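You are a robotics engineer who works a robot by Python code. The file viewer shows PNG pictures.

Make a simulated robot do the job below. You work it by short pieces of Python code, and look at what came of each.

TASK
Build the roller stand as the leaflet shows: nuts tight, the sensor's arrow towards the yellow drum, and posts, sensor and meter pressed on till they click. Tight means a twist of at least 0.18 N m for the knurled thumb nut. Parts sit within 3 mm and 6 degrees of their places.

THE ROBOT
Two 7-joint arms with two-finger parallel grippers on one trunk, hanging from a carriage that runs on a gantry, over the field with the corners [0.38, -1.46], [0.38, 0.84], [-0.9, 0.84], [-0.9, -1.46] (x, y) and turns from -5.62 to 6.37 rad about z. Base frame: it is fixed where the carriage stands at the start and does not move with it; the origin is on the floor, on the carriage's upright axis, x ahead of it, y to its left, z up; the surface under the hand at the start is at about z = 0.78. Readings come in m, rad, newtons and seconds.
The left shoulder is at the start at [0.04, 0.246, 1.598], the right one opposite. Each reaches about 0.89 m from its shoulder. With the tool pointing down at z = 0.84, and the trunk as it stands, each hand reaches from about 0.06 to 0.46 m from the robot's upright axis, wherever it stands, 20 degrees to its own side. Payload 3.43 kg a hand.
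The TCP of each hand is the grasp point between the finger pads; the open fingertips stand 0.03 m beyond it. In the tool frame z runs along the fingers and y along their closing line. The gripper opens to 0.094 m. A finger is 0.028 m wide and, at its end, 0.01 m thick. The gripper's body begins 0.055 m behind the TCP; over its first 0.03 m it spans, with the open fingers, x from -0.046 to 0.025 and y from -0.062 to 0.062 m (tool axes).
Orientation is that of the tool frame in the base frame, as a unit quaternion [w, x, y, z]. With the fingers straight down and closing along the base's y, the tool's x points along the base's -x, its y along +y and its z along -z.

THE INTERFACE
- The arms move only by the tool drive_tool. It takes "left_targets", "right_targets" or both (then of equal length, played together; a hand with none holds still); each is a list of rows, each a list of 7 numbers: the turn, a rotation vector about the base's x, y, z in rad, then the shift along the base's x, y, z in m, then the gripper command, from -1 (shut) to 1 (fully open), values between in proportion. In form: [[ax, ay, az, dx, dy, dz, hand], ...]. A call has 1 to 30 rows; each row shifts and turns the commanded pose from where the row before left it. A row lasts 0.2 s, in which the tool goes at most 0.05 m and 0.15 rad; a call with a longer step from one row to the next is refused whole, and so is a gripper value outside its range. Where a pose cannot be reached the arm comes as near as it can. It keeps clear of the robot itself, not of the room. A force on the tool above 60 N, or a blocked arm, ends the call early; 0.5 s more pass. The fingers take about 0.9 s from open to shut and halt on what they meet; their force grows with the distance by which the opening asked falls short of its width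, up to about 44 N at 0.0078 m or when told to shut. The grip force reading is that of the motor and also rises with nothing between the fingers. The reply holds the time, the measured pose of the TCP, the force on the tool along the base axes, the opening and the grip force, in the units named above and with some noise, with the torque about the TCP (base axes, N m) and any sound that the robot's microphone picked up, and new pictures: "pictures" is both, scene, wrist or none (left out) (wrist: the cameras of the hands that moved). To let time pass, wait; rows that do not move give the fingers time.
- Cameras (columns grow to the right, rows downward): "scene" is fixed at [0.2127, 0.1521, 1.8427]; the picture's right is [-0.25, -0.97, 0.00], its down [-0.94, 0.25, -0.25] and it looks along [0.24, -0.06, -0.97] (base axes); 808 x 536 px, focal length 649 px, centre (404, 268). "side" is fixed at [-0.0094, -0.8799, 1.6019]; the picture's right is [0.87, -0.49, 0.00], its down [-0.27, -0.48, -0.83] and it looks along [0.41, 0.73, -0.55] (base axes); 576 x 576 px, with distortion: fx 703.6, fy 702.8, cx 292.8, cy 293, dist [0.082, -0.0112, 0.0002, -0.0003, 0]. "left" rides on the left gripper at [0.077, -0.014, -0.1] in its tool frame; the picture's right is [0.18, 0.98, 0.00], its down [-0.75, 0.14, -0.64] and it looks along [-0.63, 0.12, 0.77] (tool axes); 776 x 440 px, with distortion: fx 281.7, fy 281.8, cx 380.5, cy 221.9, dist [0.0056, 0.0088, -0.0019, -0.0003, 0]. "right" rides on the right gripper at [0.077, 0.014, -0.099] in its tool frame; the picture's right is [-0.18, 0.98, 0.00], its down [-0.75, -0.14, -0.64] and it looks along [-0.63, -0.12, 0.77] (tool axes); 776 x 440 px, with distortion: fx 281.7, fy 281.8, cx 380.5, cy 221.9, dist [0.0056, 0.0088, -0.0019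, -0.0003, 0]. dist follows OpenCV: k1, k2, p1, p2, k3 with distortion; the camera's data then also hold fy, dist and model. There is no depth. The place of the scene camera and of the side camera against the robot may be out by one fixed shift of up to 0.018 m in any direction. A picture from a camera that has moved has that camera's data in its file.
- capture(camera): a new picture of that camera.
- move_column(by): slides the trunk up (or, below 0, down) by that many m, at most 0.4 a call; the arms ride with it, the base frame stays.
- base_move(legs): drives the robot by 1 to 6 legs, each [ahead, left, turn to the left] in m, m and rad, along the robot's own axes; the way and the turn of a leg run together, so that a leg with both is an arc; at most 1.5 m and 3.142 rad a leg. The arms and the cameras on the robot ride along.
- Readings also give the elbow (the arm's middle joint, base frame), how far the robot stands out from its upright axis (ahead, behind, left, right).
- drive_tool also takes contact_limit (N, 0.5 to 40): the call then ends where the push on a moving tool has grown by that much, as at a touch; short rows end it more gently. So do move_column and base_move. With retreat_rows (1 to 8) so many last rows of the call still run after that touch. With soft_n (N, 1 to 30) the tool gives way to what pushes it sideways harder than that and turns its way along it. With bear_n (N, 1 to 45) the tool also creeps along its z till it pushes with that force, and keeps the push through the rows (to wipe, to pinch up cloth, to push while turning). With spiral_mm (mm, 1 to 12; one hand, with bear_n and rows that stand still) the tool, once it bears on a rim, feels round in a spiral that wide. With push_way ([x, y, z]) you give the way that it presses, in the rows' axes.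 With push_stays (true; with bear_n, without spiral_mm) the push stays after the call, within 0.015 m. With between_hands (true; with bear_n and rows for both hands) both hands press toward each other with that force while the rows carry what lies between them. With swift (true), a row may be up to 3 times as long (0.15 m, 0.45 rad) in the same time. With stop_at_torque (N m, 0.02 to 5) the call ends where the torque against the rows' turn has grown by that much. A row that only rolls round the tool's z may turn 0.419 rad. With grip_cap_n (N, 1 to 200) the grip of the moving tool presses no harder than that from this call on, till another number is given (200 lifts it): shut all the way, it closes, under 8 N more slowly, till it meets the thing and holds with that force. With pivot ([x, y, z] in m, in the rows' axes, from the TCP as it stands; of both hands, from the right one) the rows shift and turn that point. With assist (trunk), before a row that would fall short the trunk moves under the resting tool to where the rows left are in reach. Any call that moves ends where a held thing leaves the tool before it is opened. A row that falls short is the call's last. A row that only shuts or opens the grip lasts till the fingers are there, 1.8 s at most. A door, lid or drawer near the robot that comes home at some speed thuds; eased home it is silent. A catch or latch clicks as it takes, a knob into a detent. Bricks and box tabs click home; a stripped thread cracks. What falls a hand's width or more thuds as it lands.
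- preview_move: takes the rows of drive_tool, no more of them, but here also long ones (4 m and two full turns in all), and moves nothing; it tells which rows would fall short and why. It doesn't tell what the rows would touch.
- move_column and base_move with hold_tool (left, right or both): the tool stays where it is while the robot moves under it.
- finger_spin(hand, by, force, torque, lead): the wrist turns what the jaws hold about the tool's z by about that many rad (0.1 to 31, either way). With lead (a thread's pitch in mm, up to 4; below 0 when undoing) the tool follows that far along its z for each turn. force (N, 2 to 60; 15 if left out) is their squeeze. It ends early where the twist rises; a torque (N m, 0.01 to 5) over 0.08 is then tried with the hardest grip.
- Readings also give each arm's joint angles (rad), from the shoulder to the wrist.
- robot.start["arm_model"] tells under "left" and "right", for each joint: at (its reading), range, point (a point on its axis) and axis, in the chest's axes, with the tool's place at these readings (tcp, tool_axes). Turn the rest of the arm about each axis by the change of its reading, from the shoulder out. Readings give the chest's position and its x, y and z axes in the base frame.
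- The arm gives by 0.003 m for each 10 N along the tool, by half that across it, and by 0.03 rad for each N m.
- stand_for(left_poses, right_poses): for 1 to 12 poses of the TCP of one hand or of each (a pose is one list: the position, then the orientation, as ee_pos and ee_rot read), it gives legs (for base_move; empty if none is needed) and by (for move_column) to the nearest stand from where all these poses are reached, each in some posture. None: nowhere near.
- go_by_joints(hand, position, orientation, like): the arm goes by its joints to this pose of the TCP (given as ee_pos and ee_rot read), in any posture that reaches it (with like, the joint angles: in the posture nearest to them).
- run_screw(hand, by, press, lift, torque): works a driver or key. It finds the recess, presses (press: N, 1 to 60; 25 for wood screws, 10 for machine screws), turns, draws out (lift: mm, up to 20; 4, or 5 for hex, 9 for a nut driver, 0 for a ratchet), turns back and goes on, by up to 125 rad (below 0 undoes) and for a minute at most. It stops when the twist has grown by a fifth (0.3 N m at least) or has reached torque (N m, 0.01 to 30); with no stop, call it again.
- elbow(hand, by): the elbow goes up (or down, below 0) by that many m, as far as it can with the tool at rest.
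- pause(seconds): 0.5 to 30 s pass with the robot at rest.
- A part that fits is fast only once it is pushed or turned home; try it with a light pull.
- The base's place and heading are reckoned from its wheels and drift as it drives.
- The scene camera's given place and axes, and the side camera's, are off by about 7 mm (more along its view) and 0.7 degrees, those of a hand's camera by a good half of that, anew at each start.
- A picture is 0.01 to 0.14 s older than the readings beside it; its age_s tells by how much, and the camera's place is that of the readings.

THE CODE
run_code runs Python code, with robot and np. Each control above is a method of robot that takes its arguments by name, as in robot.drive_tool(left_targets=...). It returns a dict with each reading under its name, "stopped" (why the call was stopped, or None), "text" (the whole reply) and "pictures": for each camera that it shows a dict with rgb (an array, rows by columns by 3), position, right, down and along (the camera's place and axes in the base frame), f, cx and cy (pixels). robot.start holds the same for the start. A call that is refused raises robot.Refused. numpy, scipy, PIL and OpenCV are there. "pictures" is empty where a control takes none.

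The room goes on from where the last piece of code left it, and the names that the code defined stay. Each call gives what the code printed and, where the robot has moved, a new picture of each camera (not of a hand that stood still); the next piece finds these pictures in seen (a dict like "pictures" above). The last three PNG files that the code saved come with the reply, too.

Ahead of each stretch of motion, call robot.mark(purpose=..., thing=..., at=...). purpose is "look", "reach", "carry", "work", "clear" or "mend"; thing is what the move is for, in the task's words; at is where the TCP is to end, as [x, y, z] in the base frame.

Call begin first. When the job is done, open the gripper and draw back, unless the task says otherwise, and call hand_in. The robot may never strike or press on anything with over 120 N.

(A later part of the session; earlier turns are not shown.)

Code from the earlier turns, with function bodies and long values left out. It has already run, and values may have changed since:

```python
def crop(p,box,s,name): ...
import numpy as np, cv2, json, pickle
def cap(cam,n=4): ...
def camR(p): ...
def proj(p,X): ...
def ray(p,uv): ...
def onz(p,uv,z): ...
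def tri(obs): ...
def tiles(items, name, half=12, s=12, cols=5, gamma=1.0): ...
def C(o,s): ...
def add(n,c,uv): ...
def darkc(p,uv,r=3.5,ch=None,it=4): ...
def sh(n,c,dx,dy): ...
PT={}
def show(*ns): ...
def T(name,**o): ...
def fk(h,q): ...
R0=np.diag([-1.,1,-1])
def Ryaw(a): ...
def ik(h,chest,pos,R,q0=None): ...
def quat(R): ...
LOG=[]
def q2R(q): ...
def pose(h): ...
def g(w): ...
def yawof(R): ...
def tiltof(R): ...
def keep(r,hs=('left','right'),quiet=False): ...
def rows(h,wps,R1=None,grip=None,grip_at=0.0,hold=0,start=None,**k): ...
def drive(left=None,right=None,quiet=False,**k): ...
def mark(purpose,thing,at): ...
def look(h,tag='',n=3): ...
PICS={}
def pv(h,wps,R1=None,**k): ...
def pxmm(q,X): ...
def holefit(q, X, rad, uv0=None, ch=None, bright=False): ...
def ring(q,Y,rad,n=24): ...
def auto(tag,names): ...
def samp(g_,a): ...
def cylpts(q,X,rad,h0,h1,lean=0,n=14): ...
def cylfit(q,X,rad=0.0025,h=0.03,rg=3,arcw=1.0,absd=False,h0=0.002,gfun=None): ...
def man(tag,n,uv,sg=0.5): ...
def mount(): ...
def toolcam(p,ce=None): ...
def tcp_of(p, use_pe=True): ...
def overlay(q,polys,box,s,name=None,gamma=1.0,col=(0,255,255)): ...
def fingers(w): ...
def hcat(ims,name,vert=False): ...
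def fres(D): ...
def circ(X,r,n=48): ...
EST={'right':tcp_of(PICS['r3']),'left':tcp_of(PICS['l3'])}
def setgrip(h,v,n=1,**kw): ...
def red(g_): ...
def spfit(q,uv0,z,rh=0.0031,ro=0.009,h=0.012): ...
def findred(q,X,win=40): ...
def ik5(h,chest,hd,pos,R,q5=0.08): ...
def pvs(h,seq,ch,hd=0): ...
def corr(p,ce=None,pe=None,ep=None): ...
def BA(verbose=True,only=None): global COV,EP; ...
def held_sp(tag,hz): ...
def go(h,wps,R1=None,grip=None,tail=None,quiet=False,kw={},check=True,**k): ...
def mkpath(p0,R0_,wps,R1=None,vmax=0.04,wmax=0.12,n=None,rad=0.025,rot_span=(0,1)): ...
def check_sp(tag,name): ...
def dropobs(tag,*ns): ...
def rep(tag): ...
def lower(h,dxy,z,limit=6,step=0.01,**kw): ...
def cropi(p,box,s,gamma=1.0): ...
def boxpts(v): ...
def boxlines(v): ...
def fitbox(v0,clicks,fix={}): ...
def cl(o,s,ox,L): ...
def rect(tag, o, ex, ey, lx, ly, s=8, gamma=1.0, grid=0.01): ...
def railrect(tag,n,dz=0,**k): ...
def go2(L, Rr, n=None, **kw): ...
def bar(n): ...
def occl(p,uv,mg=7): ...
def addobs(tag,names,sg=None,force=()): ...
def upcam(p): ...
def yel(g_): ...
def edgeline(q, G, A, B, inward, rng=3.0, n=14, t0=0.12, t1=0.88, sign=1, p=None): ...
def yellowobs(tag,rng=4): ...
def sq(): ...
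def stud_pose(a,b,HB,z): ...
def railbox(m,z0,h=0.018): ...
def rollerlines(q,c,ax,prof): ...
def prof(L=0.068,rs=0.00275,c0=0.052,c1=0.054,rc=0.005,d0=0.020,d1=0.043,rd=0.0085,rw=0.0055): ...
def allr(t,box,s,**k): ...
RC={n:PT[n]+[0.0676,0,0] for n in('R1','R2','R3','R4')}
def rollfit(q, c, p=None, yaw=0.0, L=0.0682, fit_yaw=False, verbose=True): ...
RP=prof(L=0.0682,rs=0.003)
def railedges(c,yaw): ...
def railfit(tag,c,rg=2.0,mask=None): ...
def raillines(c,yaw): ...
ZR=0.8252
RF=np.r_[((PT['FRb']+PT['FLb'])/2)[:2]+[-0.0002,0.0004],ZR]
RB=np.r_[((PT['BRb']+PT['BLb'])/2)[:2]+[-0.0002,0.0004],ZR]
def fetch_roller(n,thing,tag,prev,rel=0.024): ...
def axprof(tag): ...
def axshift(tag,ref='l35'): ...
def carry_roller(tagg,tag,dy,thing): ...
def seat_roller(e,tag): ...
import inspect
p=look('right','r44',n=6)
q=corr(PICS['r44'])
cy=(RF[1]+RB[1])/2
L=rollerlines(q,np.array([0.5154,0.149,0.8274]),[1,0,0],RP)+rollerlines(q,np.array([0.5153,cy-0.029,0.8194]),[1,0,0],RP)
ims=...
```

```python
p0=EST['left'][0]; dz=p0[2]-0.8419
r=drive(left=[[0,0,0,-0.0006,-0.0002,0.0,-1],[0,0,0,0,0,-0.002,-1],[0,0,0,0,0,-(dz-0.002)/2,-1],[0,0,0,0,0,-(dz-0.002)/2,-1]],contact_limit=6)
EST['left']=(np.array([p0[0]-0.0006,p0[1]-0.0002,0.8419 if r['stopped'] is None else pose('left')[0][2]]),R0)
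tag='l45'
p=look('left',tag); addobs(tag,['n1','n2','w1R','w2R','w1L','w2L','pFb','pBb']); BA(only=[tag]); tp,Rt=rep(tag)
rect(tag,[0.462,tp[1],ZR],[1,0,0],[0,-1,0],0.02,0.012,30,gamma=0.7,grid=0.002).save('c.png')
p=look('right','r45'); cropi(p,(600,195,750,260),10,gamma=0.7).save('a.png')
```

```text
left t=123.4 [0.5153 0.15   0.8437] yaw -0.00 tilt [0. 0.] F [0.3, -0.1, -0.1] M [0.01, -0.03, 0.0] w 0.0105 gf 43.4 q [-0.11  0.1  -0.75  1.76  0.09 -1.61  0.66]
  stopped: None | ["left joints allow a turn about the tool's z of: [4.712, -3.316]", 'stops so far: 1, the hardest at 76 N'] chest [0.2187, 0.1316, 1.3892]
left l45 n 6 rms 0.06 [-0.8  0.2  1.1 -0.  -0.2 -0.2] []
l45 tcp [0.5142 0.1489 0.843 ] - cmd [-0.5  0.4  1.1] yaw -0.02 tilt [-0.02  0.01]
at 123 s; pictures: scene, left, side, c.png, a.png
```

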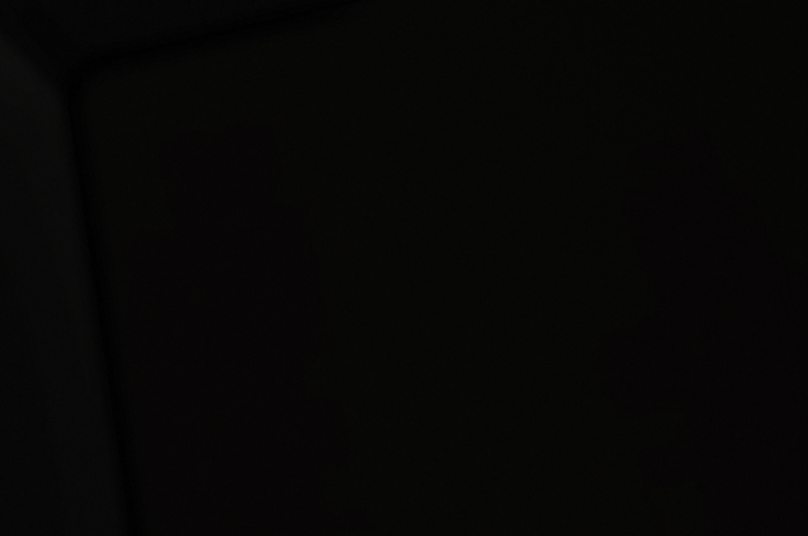

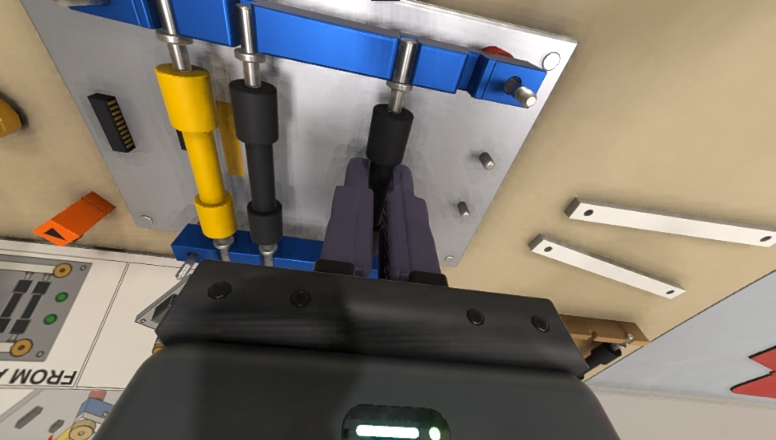

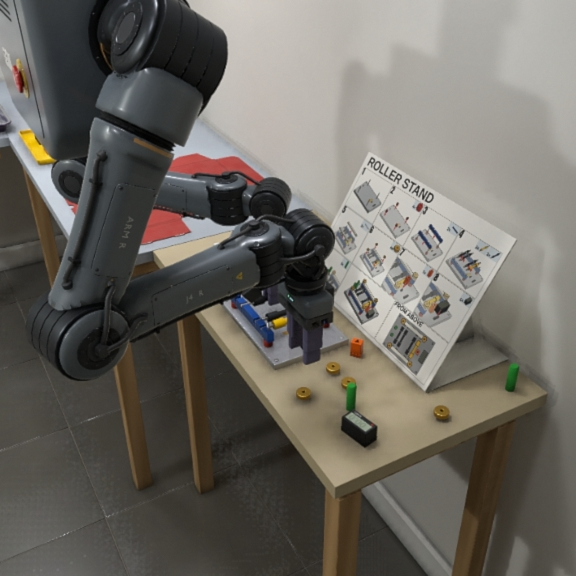

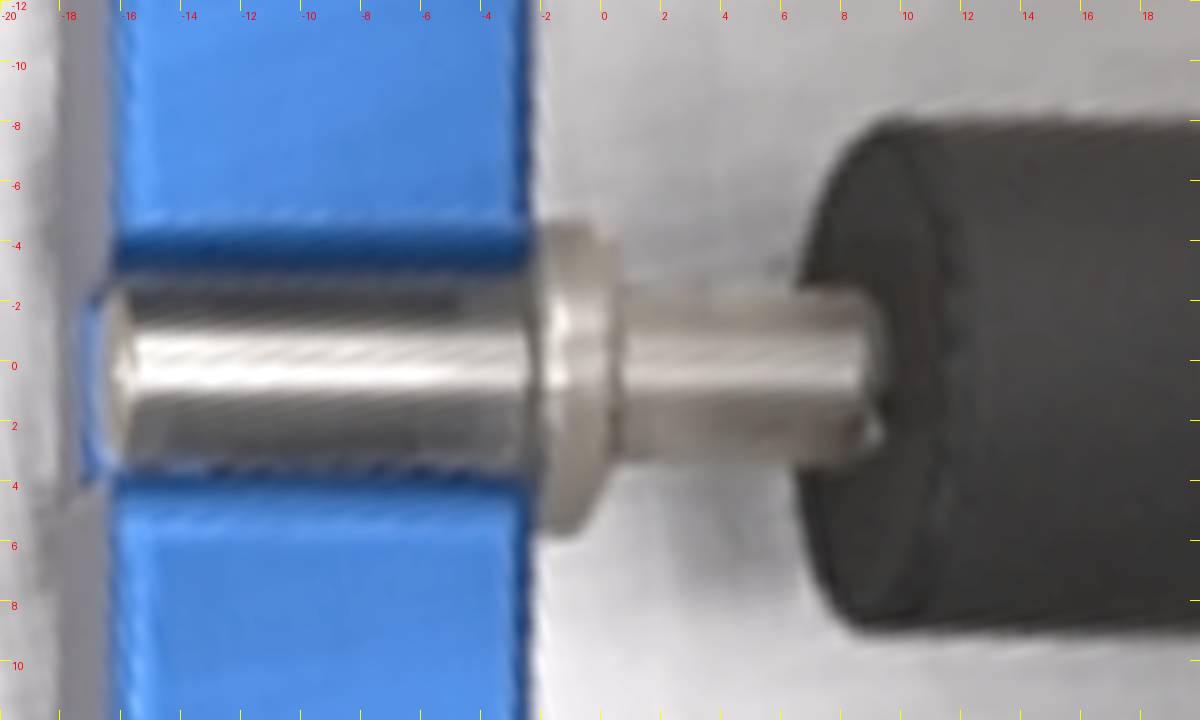

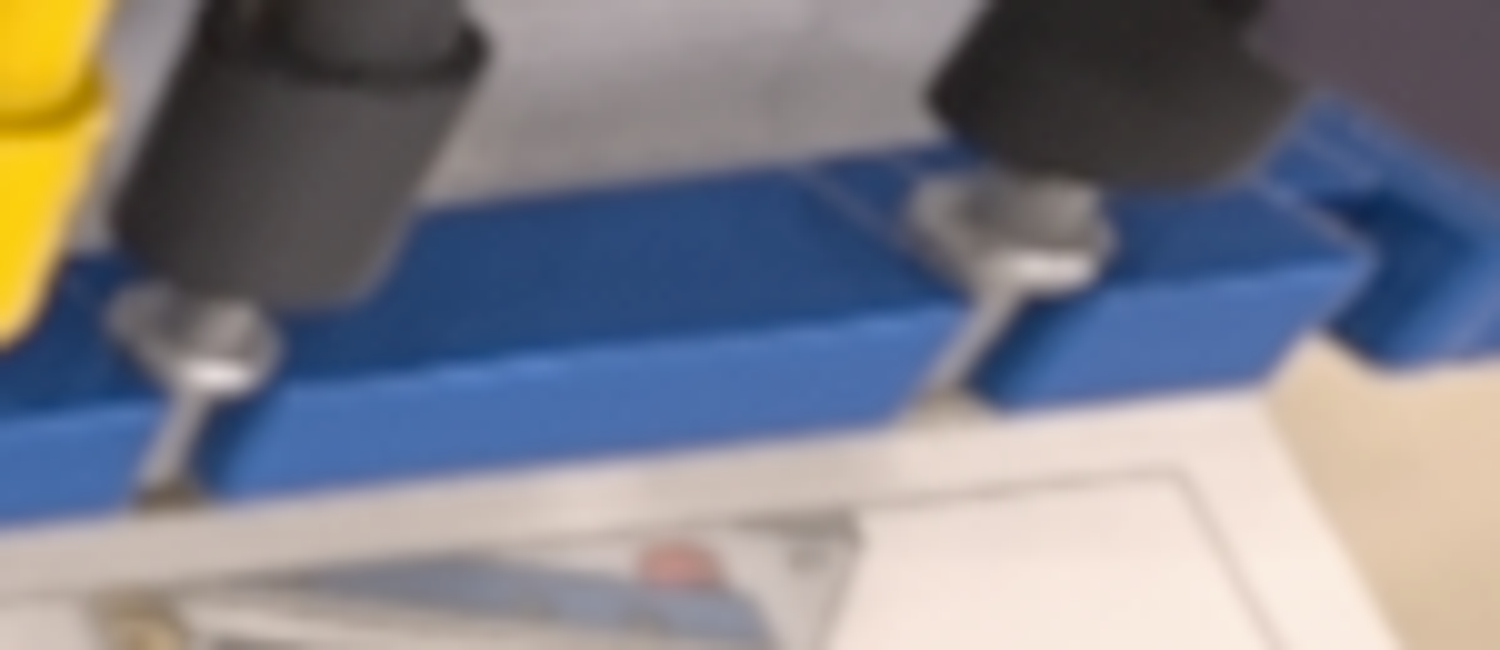

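```python
RC['R4']=RC['R4']+[0.0005,-0.0003,0]
HR=fetch_roller('R4','black roller','l46','black roller',rel=0.024)
```

```text
left t=124.2 [0.5153 0.15   0.8436] yaw -0.00 tilt [0. 0.] F [0.5, 0.3, 0.2] M [-0.01, 0.0, 0.02] w 0.0245 gf 0.0 q [-0.11  0.1  -0.75  1.76  0.09 -1.61  0.66]
  stopped: None | ['left_mean force: [-0.25, 0.25, -0.3]', 'right_mean force: [0.02, -0.23, 0.18]', "left joints allow a turn about the tool's z of: [4.712, -3.316]", 'stops so far: 1, the hardest at 76 N'] chest [0.2187, 0.1316, 1.3892]
left t=128.0 [0.725  0.4403 0.8472] yaw -0.00 tilt [0. 0.] F [-0.2, 0.2, -0.4] M [0.01, -0.01, -0.02] w 0.0245 gf 0.1 q [ 0.23  0.03  0.13  1.34  0.   -1.57 -0.13]
  stopped: None | ["left joints allow a turn about the tool's z of: [4.712, -4.712]", 'stops so far: 1, the hardest at 76 N'] chest [0.2186, 0.1315, 1.3892]
l46 tcp [0.7247 0.4403 0.8462] - cmd [-1.3 -0.2  0.2] yaw 0.04 tilt [-0.   -0.01]
R4 [0.7256 0.4399 0.7969] 0.73 [  0.8  -0.4 -49.3]
left t=129.8 [0.7277 0.4415 0.8209] yaw -0.00 tilt [0. 0.] F [-0.1, 0.7, -0.3] M [0.02, -0.03, 0.03] w 0.0105 gf 43.4 q [ 0.25  0.03  0.13  1.25 -0.   -1.5  -0.13]
  stopped: None | ["left joints allow a turn about the tool's z of: [5.411, -4.538]", 'stops so far: 1, the hardest at 76 N'] chest [0.2186, 0.1316, 1.3892]
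l46g tcp [0.7265 0.4388 0.8208] - cmd [ 0.  -1.4  0.8] yaw -0.04 tilt [-0.04 -0.  ]
held [-0.001  -0.0004 -0.0231] -0.2036963756188986
at 130 s; pictures: scene, left, side, a.png, b.png
```

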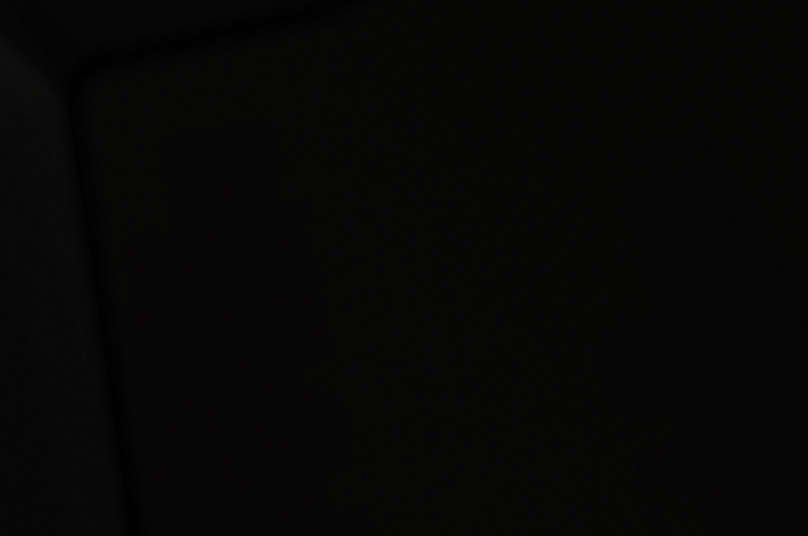

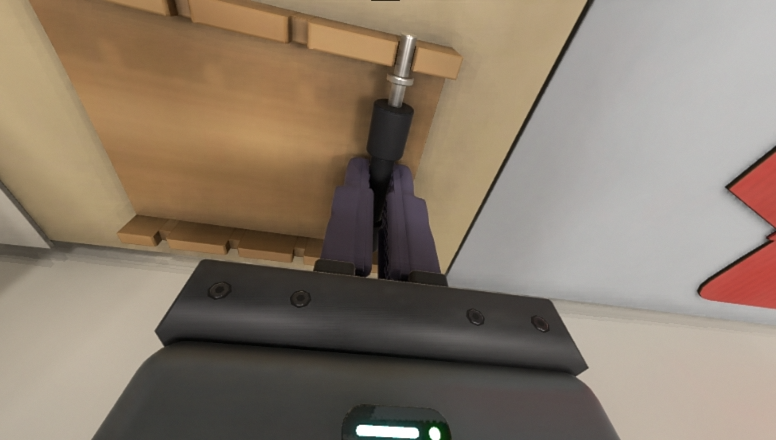

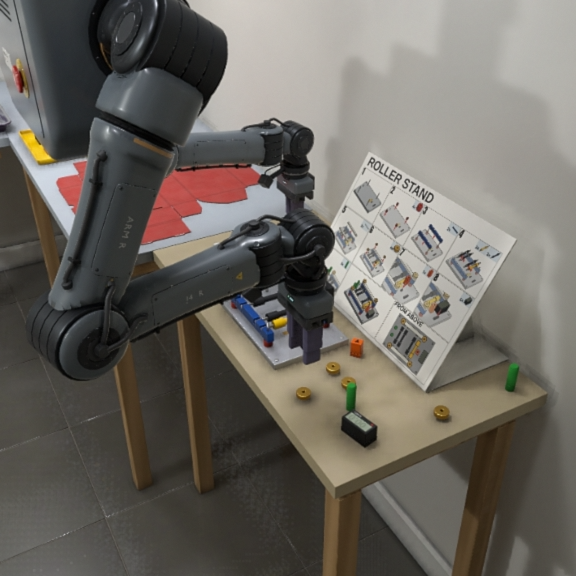

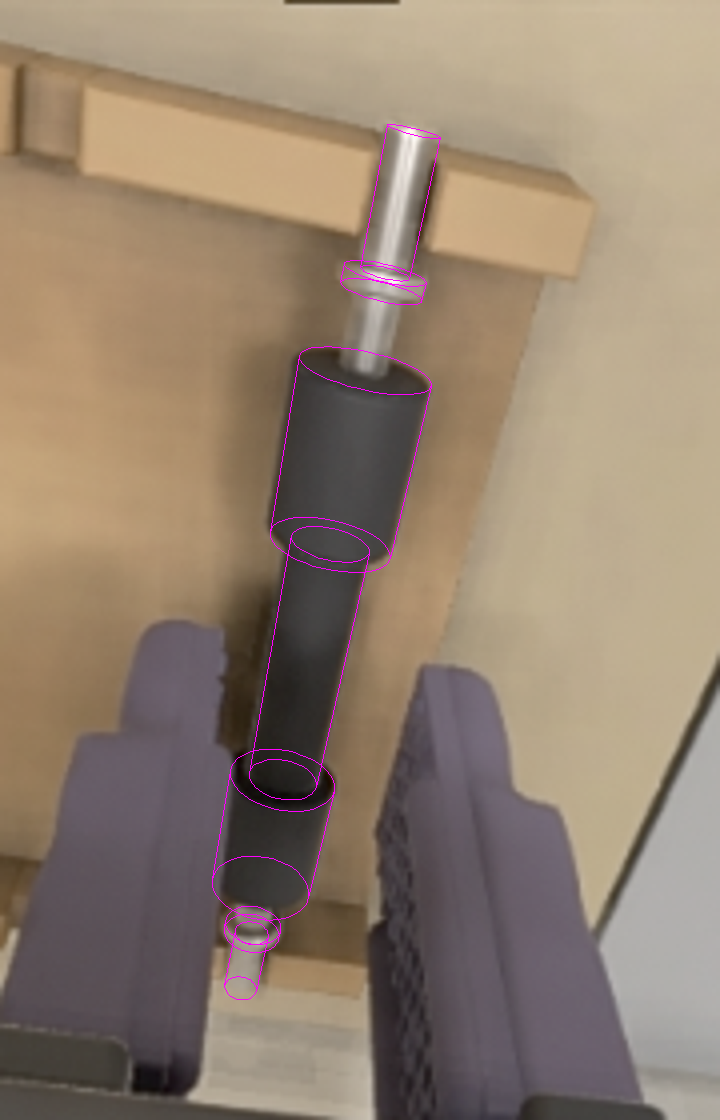

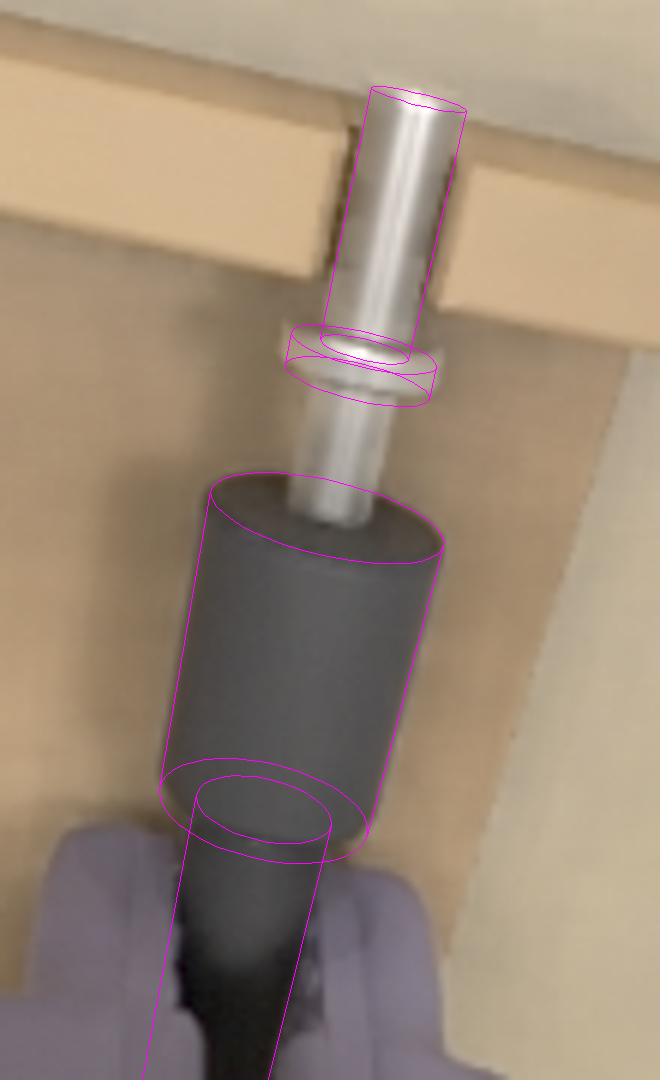

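```python
tag='l47'; dy=0.055
dx,s_=axshift('l46g'); cy=(RF[1]+RB[1])/2
tgt=np.array([0.5148-dx+0.0003,cy+dy-0.0009,0.8560]); print('dx',dx,s_,tgt)
p0=EST['left'][0]
mark('carry','black roller',np.r_[tgt[:2],0.842])
go('left',[p0+[0,0,0.068],(0.555,0.33,0.895),np.r_[tgt[:2],0.893],tgt],R0,rad=0.03,vmax=0.042,hold=1)
p=look('left',tag); c=addobs(tag,['n1','n2','w1R','w2R','w1L','w2L','pFb','pBb']); BA(only=[tag]); tp,Rt=rep(tag)
a,ya=railfit(tag,RF); dx2,_=axshift(tag); print('rail',((a-RF)*1000).round(2),'dx',dx2)
e=np.array([0.5148-dx2-tp[0],cy+dy-tp[1]])+(a-RF)[:2]*0.7; print('to correct',(e*1000).round(2))
rect(tag,[0.462,cy+dy,ZR],[1,0,0],[0,-1,0],0.02,0.012,30,gamma=0.7,grid=0.002).save('c.png')
```

```text
dx -0.0015 0.8178758010509602 [0.5166    0.1746781 0.856    ]
left t=133.7 [0.517  0.1756 0.8586] yaw -0.00 tilt [0. 0.] F [0.0, 0.3, -0.2] M [-0.02, -0.02, -0.01] w 0.0105 gf 44.0 q [-0.15  0.13 -0.68  1.84  0.09 -1.65  0.6 ]
  stopped: None | ["left joints allow a turn about the tool's z of: [4.538, -3.316]", 'stops so far: 1, the hardest at 76 N'] chest [0.2187, 0.1315, 1.3892]
left l47 n 6 rms 0.14 [-1.7 -0.2  1.9 -0.3 -0.3 -0.2] []
l47 tcp [0.5165 0.1752 0.8575] - cmd [-0.1  0.5  1.5] yaw -0.00 tilt [-0.06 -0.03]
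rail [ 0.06 -1.7   0.  ] dx -0.0015
to correct [-0.17 -0.8 ]
at 134 s; pictures: scene, left, side, c.png
```

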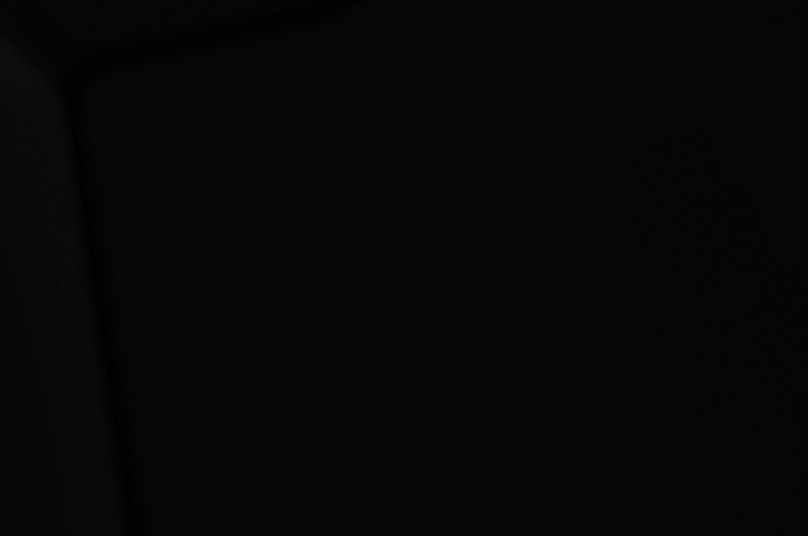

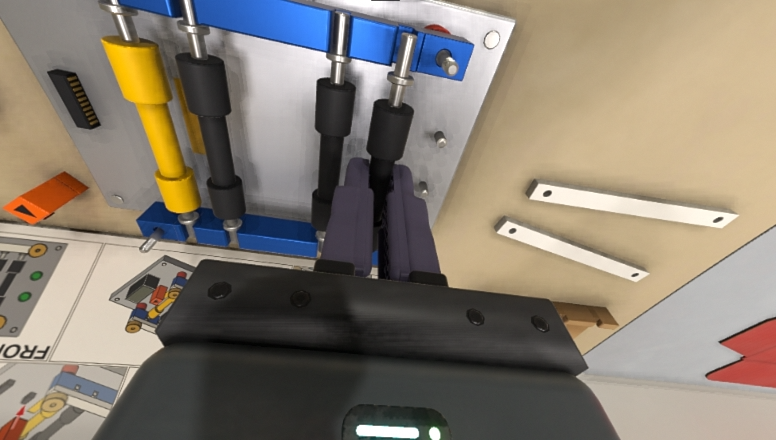

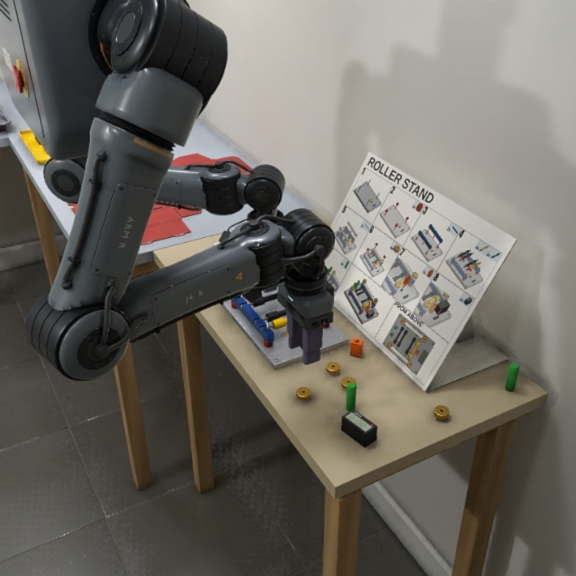

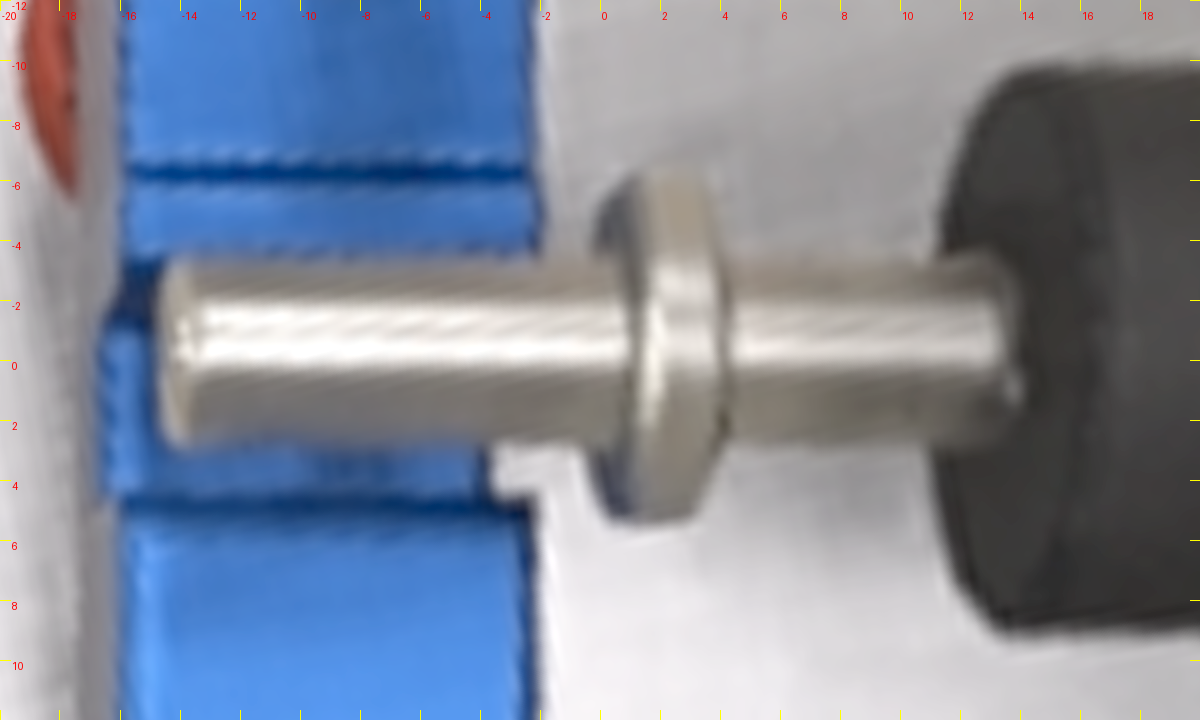

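```python
seat_roller(np.array([-0.0002,-0.0003]),'l48')
p=look('right','r48'); cropi(p,(600,185,776,260),8,gamma=0.7).save('a.png')
```

```text
left t=134.8 [0.5163 0.1742 0.8441] yaw -0.00 tilt [ 0.   -0.11] F [0.4, -0.6, 2.7] M [-0.06, 0.08, 0.02] w 0.0105 gf 44.3 q [-0.15  0.13 -0.68  1.81  0.09 -1.61  0.6 ]
  stopped: None | ["left joints allow a turn about the tool's z of: [4.712, -3.316]", 'stops so far: 1, the hardest at 76 N'] chest [0.2187, 0.1316, 1.3893]
left l48 n 5 rms 0.03 [-0.6 -0.8  0.6 -0.3 -0.2 -0. ] []
l48 tcp [0.516  0.1751 0.8438] - cmd [-0.4  0.8  2.1] yaw 0.03 tilt [-0.03 -0.08]
at 135 s; pictures: scene, left, side, c.png, a.png
```

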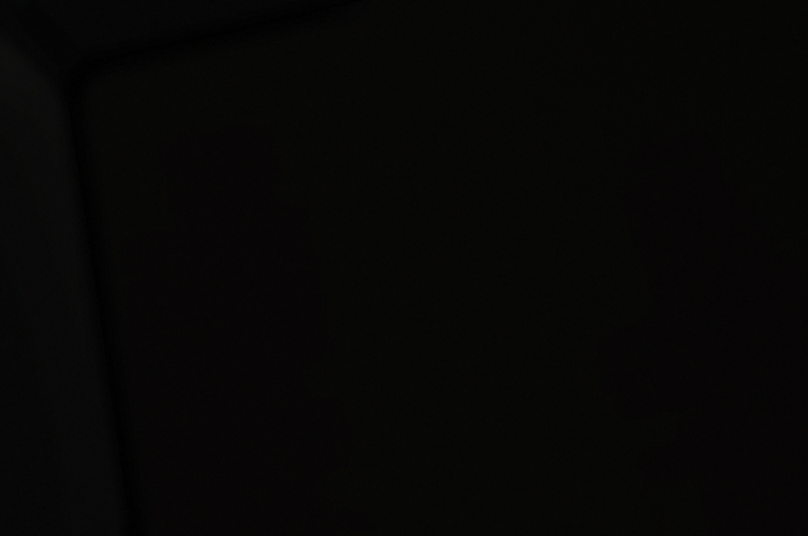

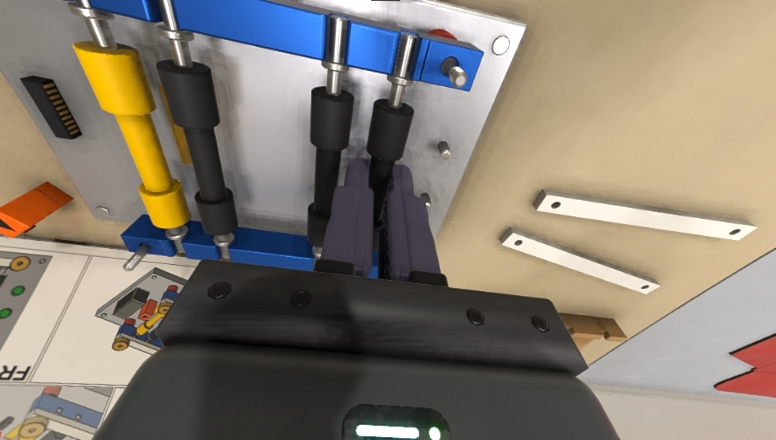

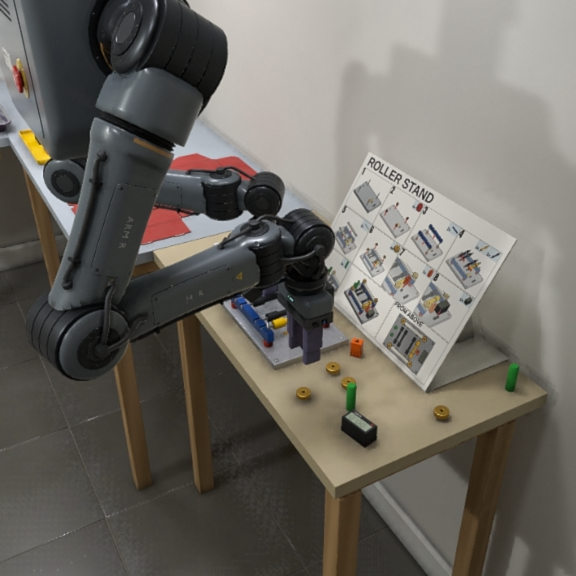

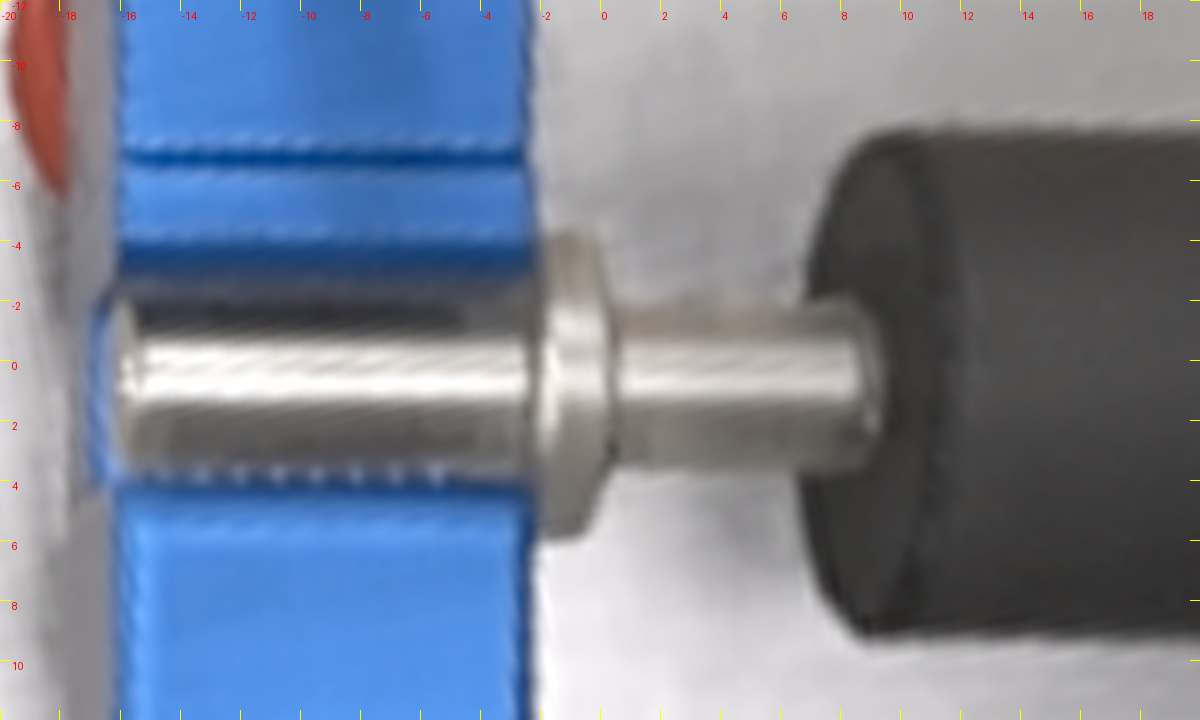

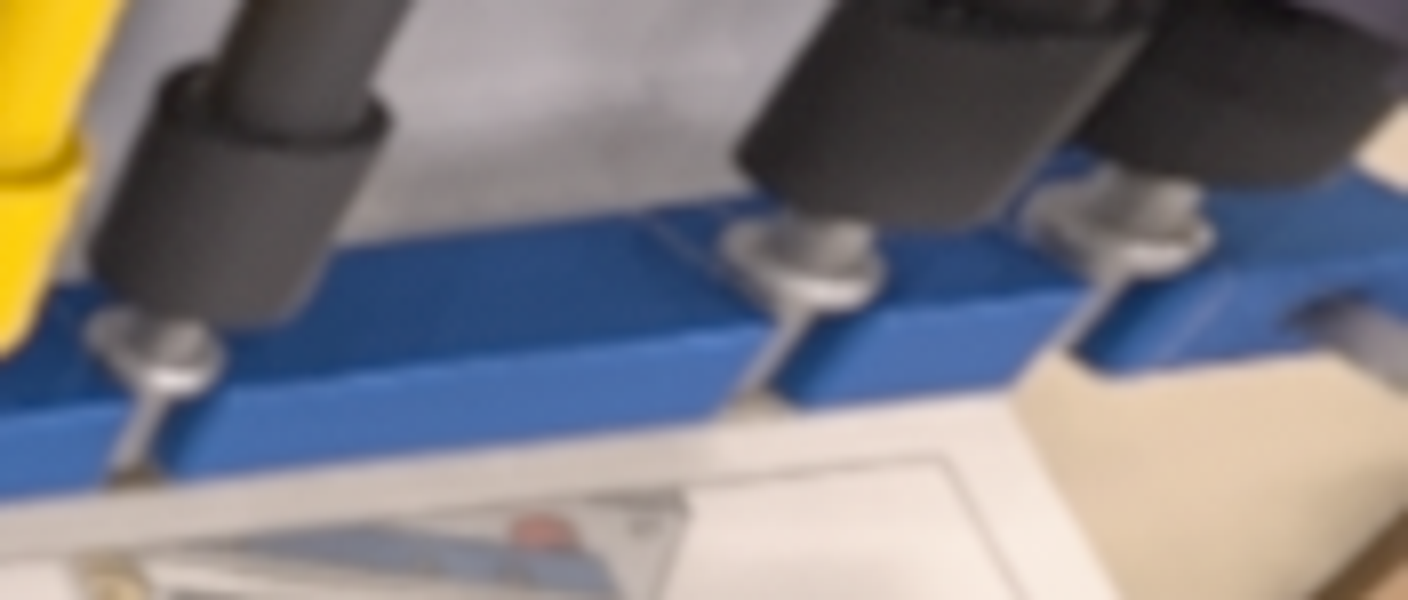

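```python
o=np.array([0.636+0.577*(0.912-0.783),0.018,0.912]); ex=np.array([0,-1,0.]); ey=-np.array([0.577,0,1])/np.hypot(0.577,1)
rect('sc1',o,ex,ey,0.215,0.15,3.6,grid=0.05).save('a.png')
for t in PICS:
    if t[0] in 'lr' and 'tcp' in PICS[t]: print(t,PICS[t]['tcp'].round(3),round(np.degrees(yawof(PICS[t]['Rt']))),end=' | ')
```

```text
l1 [0.49  0.384 1.1  ] 0 | r1 [ 0.431 -0.146  1.076] 0 | l2 [0.49  0.385 1.099] 0 | r2 [ 0.432 -0.144  1.076] 0 | l3 [0.49  0.384 0.89 ] 0 | r3 [ 0.432 -0.144  0.868] 0 | l0 [0.438 0.152 1.123] 0 | r0 [ 0.545 -0.242  1.09 ] 0 | r4 [ 0.432 -0.145  0.81 ] 0 | r5 [ 0.432 -0.152  0.811] 0 | r6 [0.459 0.183 0.887] 0 | l7 [0.49  0.384 0.89 ] 0 | r7 [0.456 0.184 0.886] 0 | r8 [0.457 0.194 0.877] 0 | r9 [0.458 0.192 0.826] 0 | r10 [ 0.54  -0.173  0.812] 0 | r11 [ 0.539 -0.173  0.812] 0 | r12 [0.579 0.193 0.878] 0 | r13 [0.579 0.193 0.826] 0 | r14 [ 0.595 -0.089  0.812] 0 | r15 [ 0.595 -0.089  0.812] 0 | r16 [0.577 0.048 0.878] 0 | r17 [0.578 0.049 0.825] 0 | r18 [0.421 0.011 0.824] 0 | r19 [0.417 0.012 0.812] 0 | r20 [0.418 0.012 0.812] 0 | r21 [0.446 0.049 0.878] 0 | r22 [0.445 0.049 0.826] 0 | l23 [0.492 0.359 0.838] 87 | r23 [ 0.448 -0.095  0.905] 0 | l24 [0.492 0.358 0.813] 87 | l25 [0.492 0.359 0.812] 87 | l26 [0.578 0.12  0.879] 90 | r26 [ 0.447 -0.095  0.905] 0 | l27 [0.577 0.121 0.842] 90 | r27 [ 0.447 -0.095  0.905] 0 | l28 [0.576 0.121 0.842] 90 | l29 [0.436 0.301 0.836] 80 | r29 [ 0.447 -0.095  0.905] 0 | l30 [0.436 0.299 0.813] 80 | l31 [0.436 0.299 0.813] 80 | l32 [0.453 0.121 0.877] 90 | r32 [ 0.447 -0.095  0.905] 0 | l33 [0.452 0.119 0.841] 90 | r33 [ 0.447 -0.095  0.905] 0 | l34 [0.727 0.361 0.851] 0 | r34 [ 0.447 -0.095  0.905] 0 | l35 [0.726 0.36  0.82 ] 0 | l36 [0.515 0.066 0.854] 0 | r36 [ 0.447 -0.095  0.905] 0 | l37 [0.516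 0.065 0.853] 0 | r37 [ 0.447 -0.095  0.905] 0 | l38 [0.515 0.066 0.842] 0 | r38 [ 0.447 -0.095  0.905] 0 | l39 [0.724 0.32  0.846] 0 | l39g [0.726 0.319 0.82 ] 0 | r39 [ 0.447 -0.095  0.905] 0 | l40 [0.515 0.092 0.855] 0 | l41 [0.515 0.091 0.843] 0 | l42 [0.726 0.402 0.845] 0 | l42g [0.727 0.4   0.82 ] 0 | l43 [0.516 0.15  0.856] 0 | l44 [0.516 0.148 0.85 ] 0 | r44 [ 0.447 -0.095  0.905] 0 | l45 [0.515 0.15  0.844] 0 | r45 [ 0.447 -0.095  0.905] 0 | l46 [0.725 0.44  0.847] 0 | l46g [0.728 0.442 0.821] 0 | l47 [0.517 0.176 0.859] 0 | l48 [0.516 0.174 0.844] 0 | r48 [ 0.447 -0.095  0.905] 0 |
at 135 s; pictures: a.png
```

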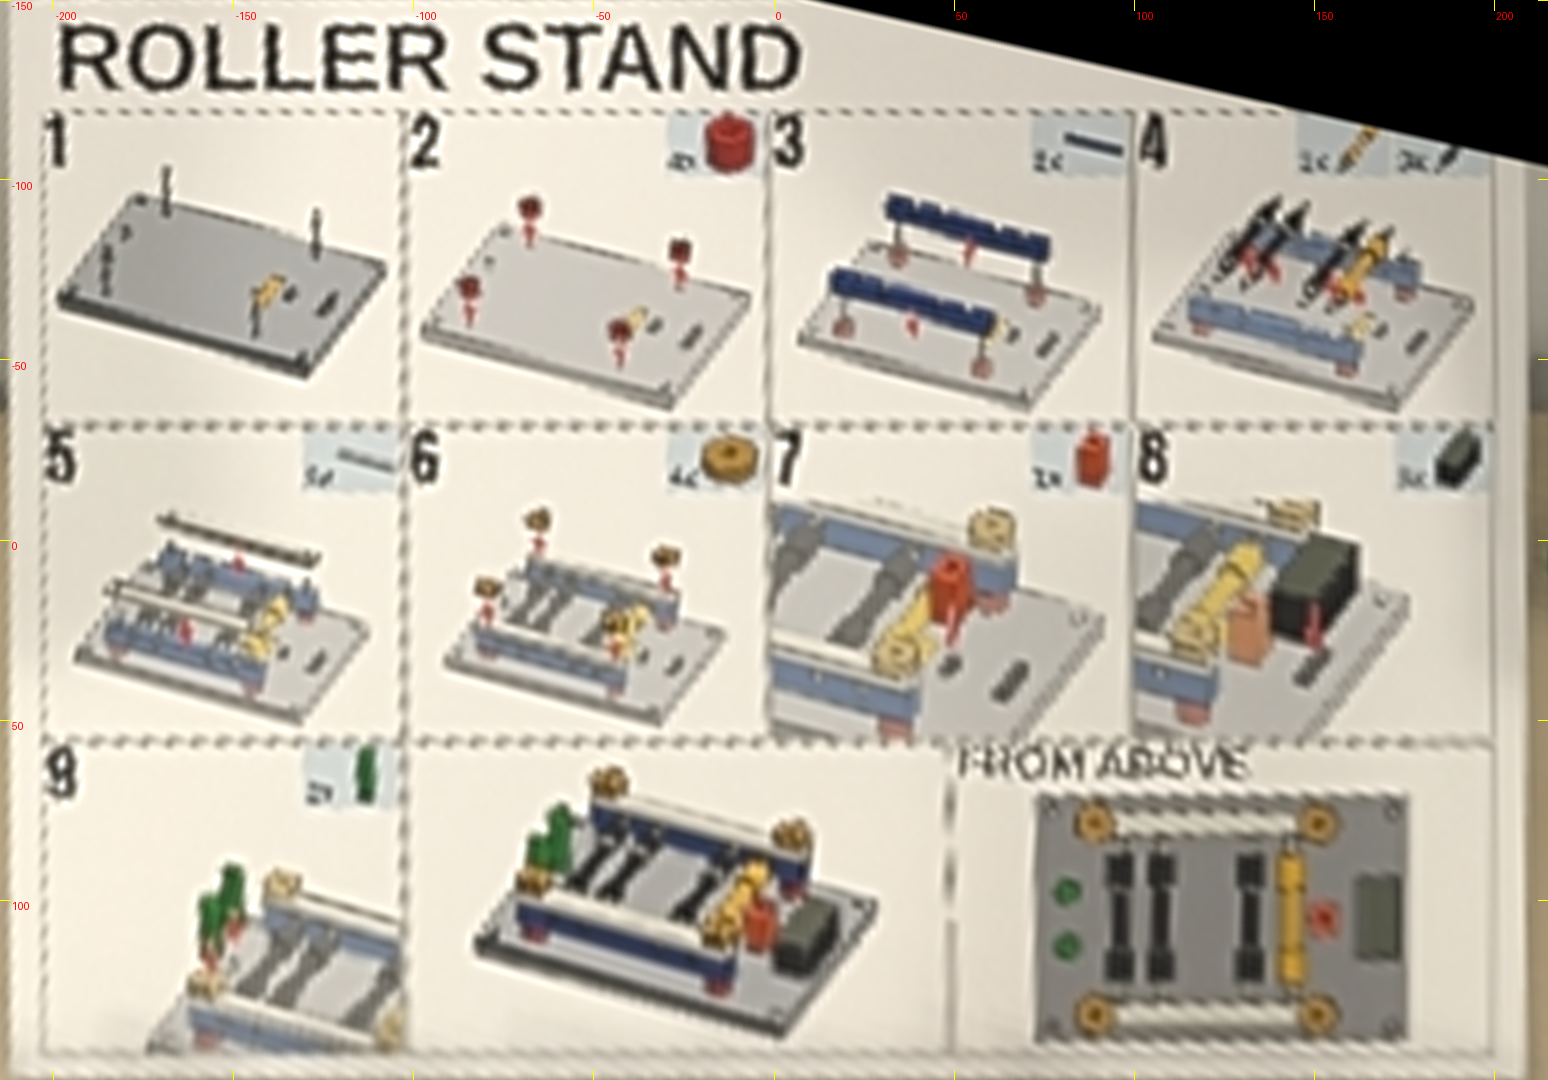

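```python
p0=EST['left'][0]
mark('clear','black roller',p0+[0,0,0.05])
setgrip('left',g(0.0165))
c,yw=bar('w2'); print(c,np.degrees(yw))
tgt=np.r_[c[:2]+[0.0003,0.0003],0.8105]
mark('reach','white strip',tgt)
go('left',[p0+[0,0,0.045],(0.525,0.30,0.888),np.r_[tgt[:2],0.872],np.r_[tgt[:2],0.834]],Ryaw(yw),grip=g(0.028),grip_at=0.3,rad=0.03,vmax=0.044,wmax=0.14,rot_span=(0.12,0.88),hold=1)
tag='l49'; p=look('left',tag); q=corr(p); tp,Rt=rep(tag)
u,Y,rr,sc_=holefit(q,PT['w2R'],0.0031); print(u,Y.round(4),rr,sc_, ((Y-PT['w2R'])*1000).round(1))
u2,Y2,rr2,sc2=holefit(q,PT['w2L'],0.0031); print(u2,Y2.round(4),rr2,sc2,((Y2-PT['w2L'])*1000).round(1))
overlay(q,[circ(Y,0.0031),circ(Y2,0.0031)],(290,0,490,280),4,'a.png',gamma=1.0,col=(255,0,255))
```

```text
left t=135.6 [0.517  0.1747 0.8436] yaw -0.00 tilt [0. 0.] F [0.4, 0.0, -0.2] M [-0.02, 0.0, 0.03] w 0.0164 gf 0.1 q [-0.15  0.13 -0.68  1.8   0.09 -1.61  0.6 ]
  stopped: None | ['left_mean force: [-0.28, 0.47, 1.13]', 'right_mean force: [-0.12, 0.0, -0.05]', "left joints allow a turn about the tool's z of: [4.712, -3.316]", 'stops so far: 1, the hardest at 76 N'] chest [0.2187, 0.1312, 1.3892]
[0.52742408 0.37694361 0.78580523] 90.22423704303357
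left t=140.5 [0.5275 0.3781 0.8353] yaw 90.16 tilt [ 0.08 -0.08] F [0.0, 0.4, -0.5] M [0.04, -0.01, 0.01] w 0.0271 gf 0.0 q [-0.33  0.06 -0.17  1.9   0.64 -1.56  1.12]
  stopped: None | ["left joints allow a turn about the tool's z of: [5.585, -2.443]", 'stops so far: 1, the hardest at 76 N'] chest [0.2187, 0.1315, 1.3892]
l49 tcp [0.5273 0.376  0.8353] - cmd [-0.4 -1.3  1.3] yaw 90.12 tilt [0.21 0.05]
[407.20994378  22.39881024] [0.5271 0.3048 0.7858] 0.0031292357383774414 9.234085202879383 [-0.6 -0.1  0. ]
[360.64456345 250.47324863] [0.5266 0.4492 0.7858] 0.0029586847827461986 8.863252624637925 [-0.5  0.3  0. ]
at 141 s; pictures: scene, left, side, a.png
```

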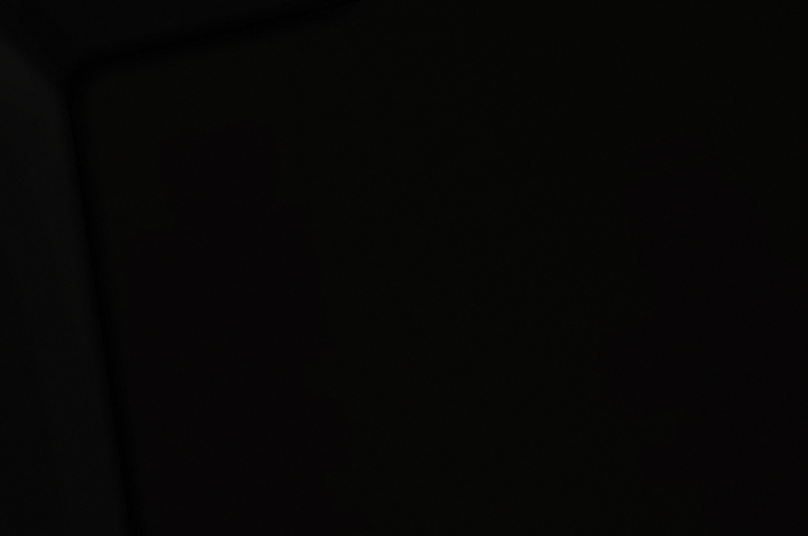

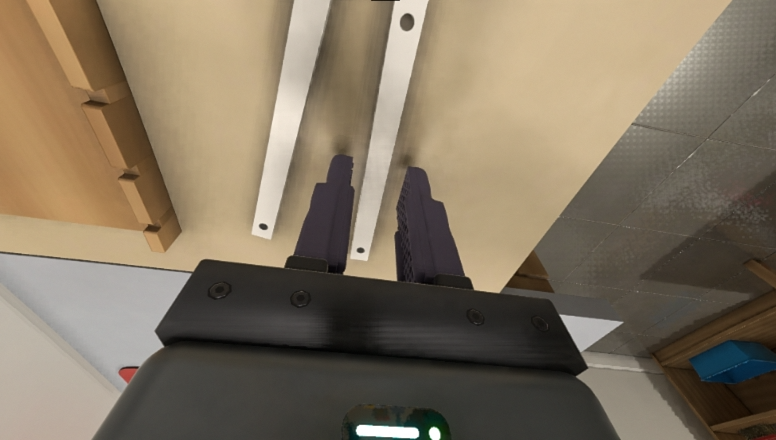

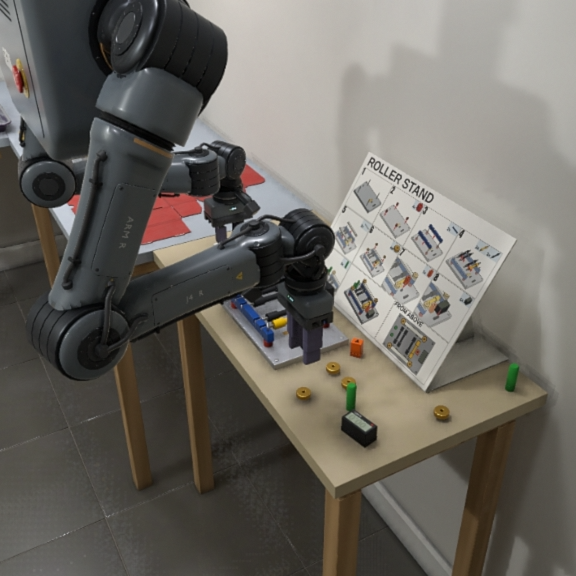

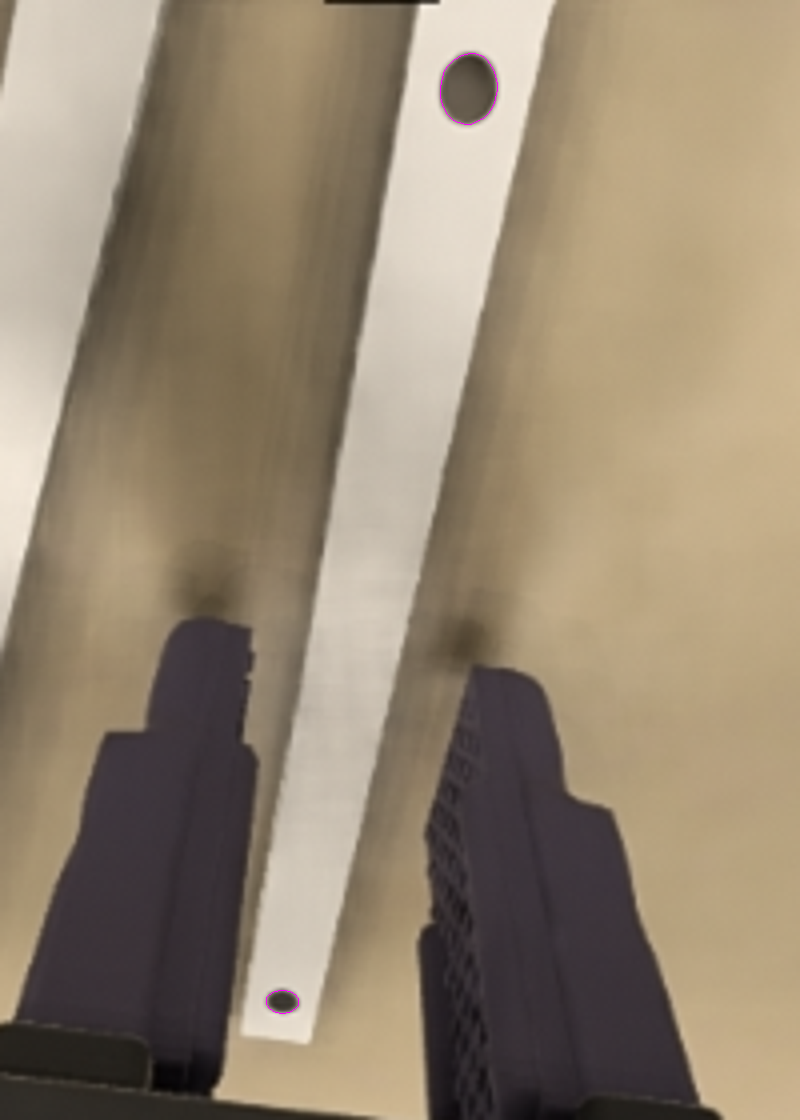

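```python
lower('left',(-0.0003,0.0003),0.8100,limit=8,step=0.012)
setgrip('left',-1)
tag='l50'; p=look('left',tag); tp,Rt=rep(tag); q=upcam(p)
hz=0.7858-tp[2]
u,Y,rr,sc_=holefit(q,np.array([-0.072,0,hz]),0.0031); print(u,Y.round(4),rr,sc_)
overlay(q,[circ(Y,0.0031),np.array([[-0.083,0.007,hz],[0.083,0.007,hz],[0.083,-0.007,hz],[-0.083,-0.007,hz],[-0.083,0.007,hz]])+[Y[0]+0.072,Y[1],0]],(290,0,490,280),4,'a.png',gamma=1.0,col=(255,0,255))
```

```text
left t=142.0 [0.5278 0.3775 0.8106] yaw 90.16 tilt [ 0.08 -0.08] F [-0.3, 0.8, -0.7] M [0.01, -0.04, 0.01] w 0.0271 gf 0.1 q [-0.32 -0.01 -0.11  1.83  0.61 -1.49  1.07]
  stopped: None | ["left joints allow a turn about the tool's z of: [6.283, -1.745]", 'stops so far: 1, the hardest at 76 N'] chest [0.2187, 0.1315, 1.3892]
left t=142.8 [0.5279 0.3777 0.8106] yaw 90.16 tilt [ 0.08 -0.08] F [0.2, -0.9, 0.4] M [0.0, 0.01, 0.0] w 0.0127 gf 43.7 q [-0.32 -0.01 -0.11  1.83  0.61 -1.49  1.07]
  stopped: None | ['left_mean force: [0.04, 0.0, -0.38]', 'right_mean force: [-0.07, 0.1, 0.11]', "left joints allow a turn about the tool's z of: [6.283, -1.745]", 'stops so far: 1, the hardest at 76 N'] chest [0.2187, 0.1315, 1.3892]
l50 tcp [0.5276 0.3768 0.8115] - cmd [ 0.2 -0.8  1.5] yaw 90.17 tilt [0.22 0.07]
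[410.59746926  27.90265827] [-0.0716 -0.0003 -0.0257] 0.003134020739148906 8.59749976165561
at 143 s; pictures: scene, left, side, a.png
```

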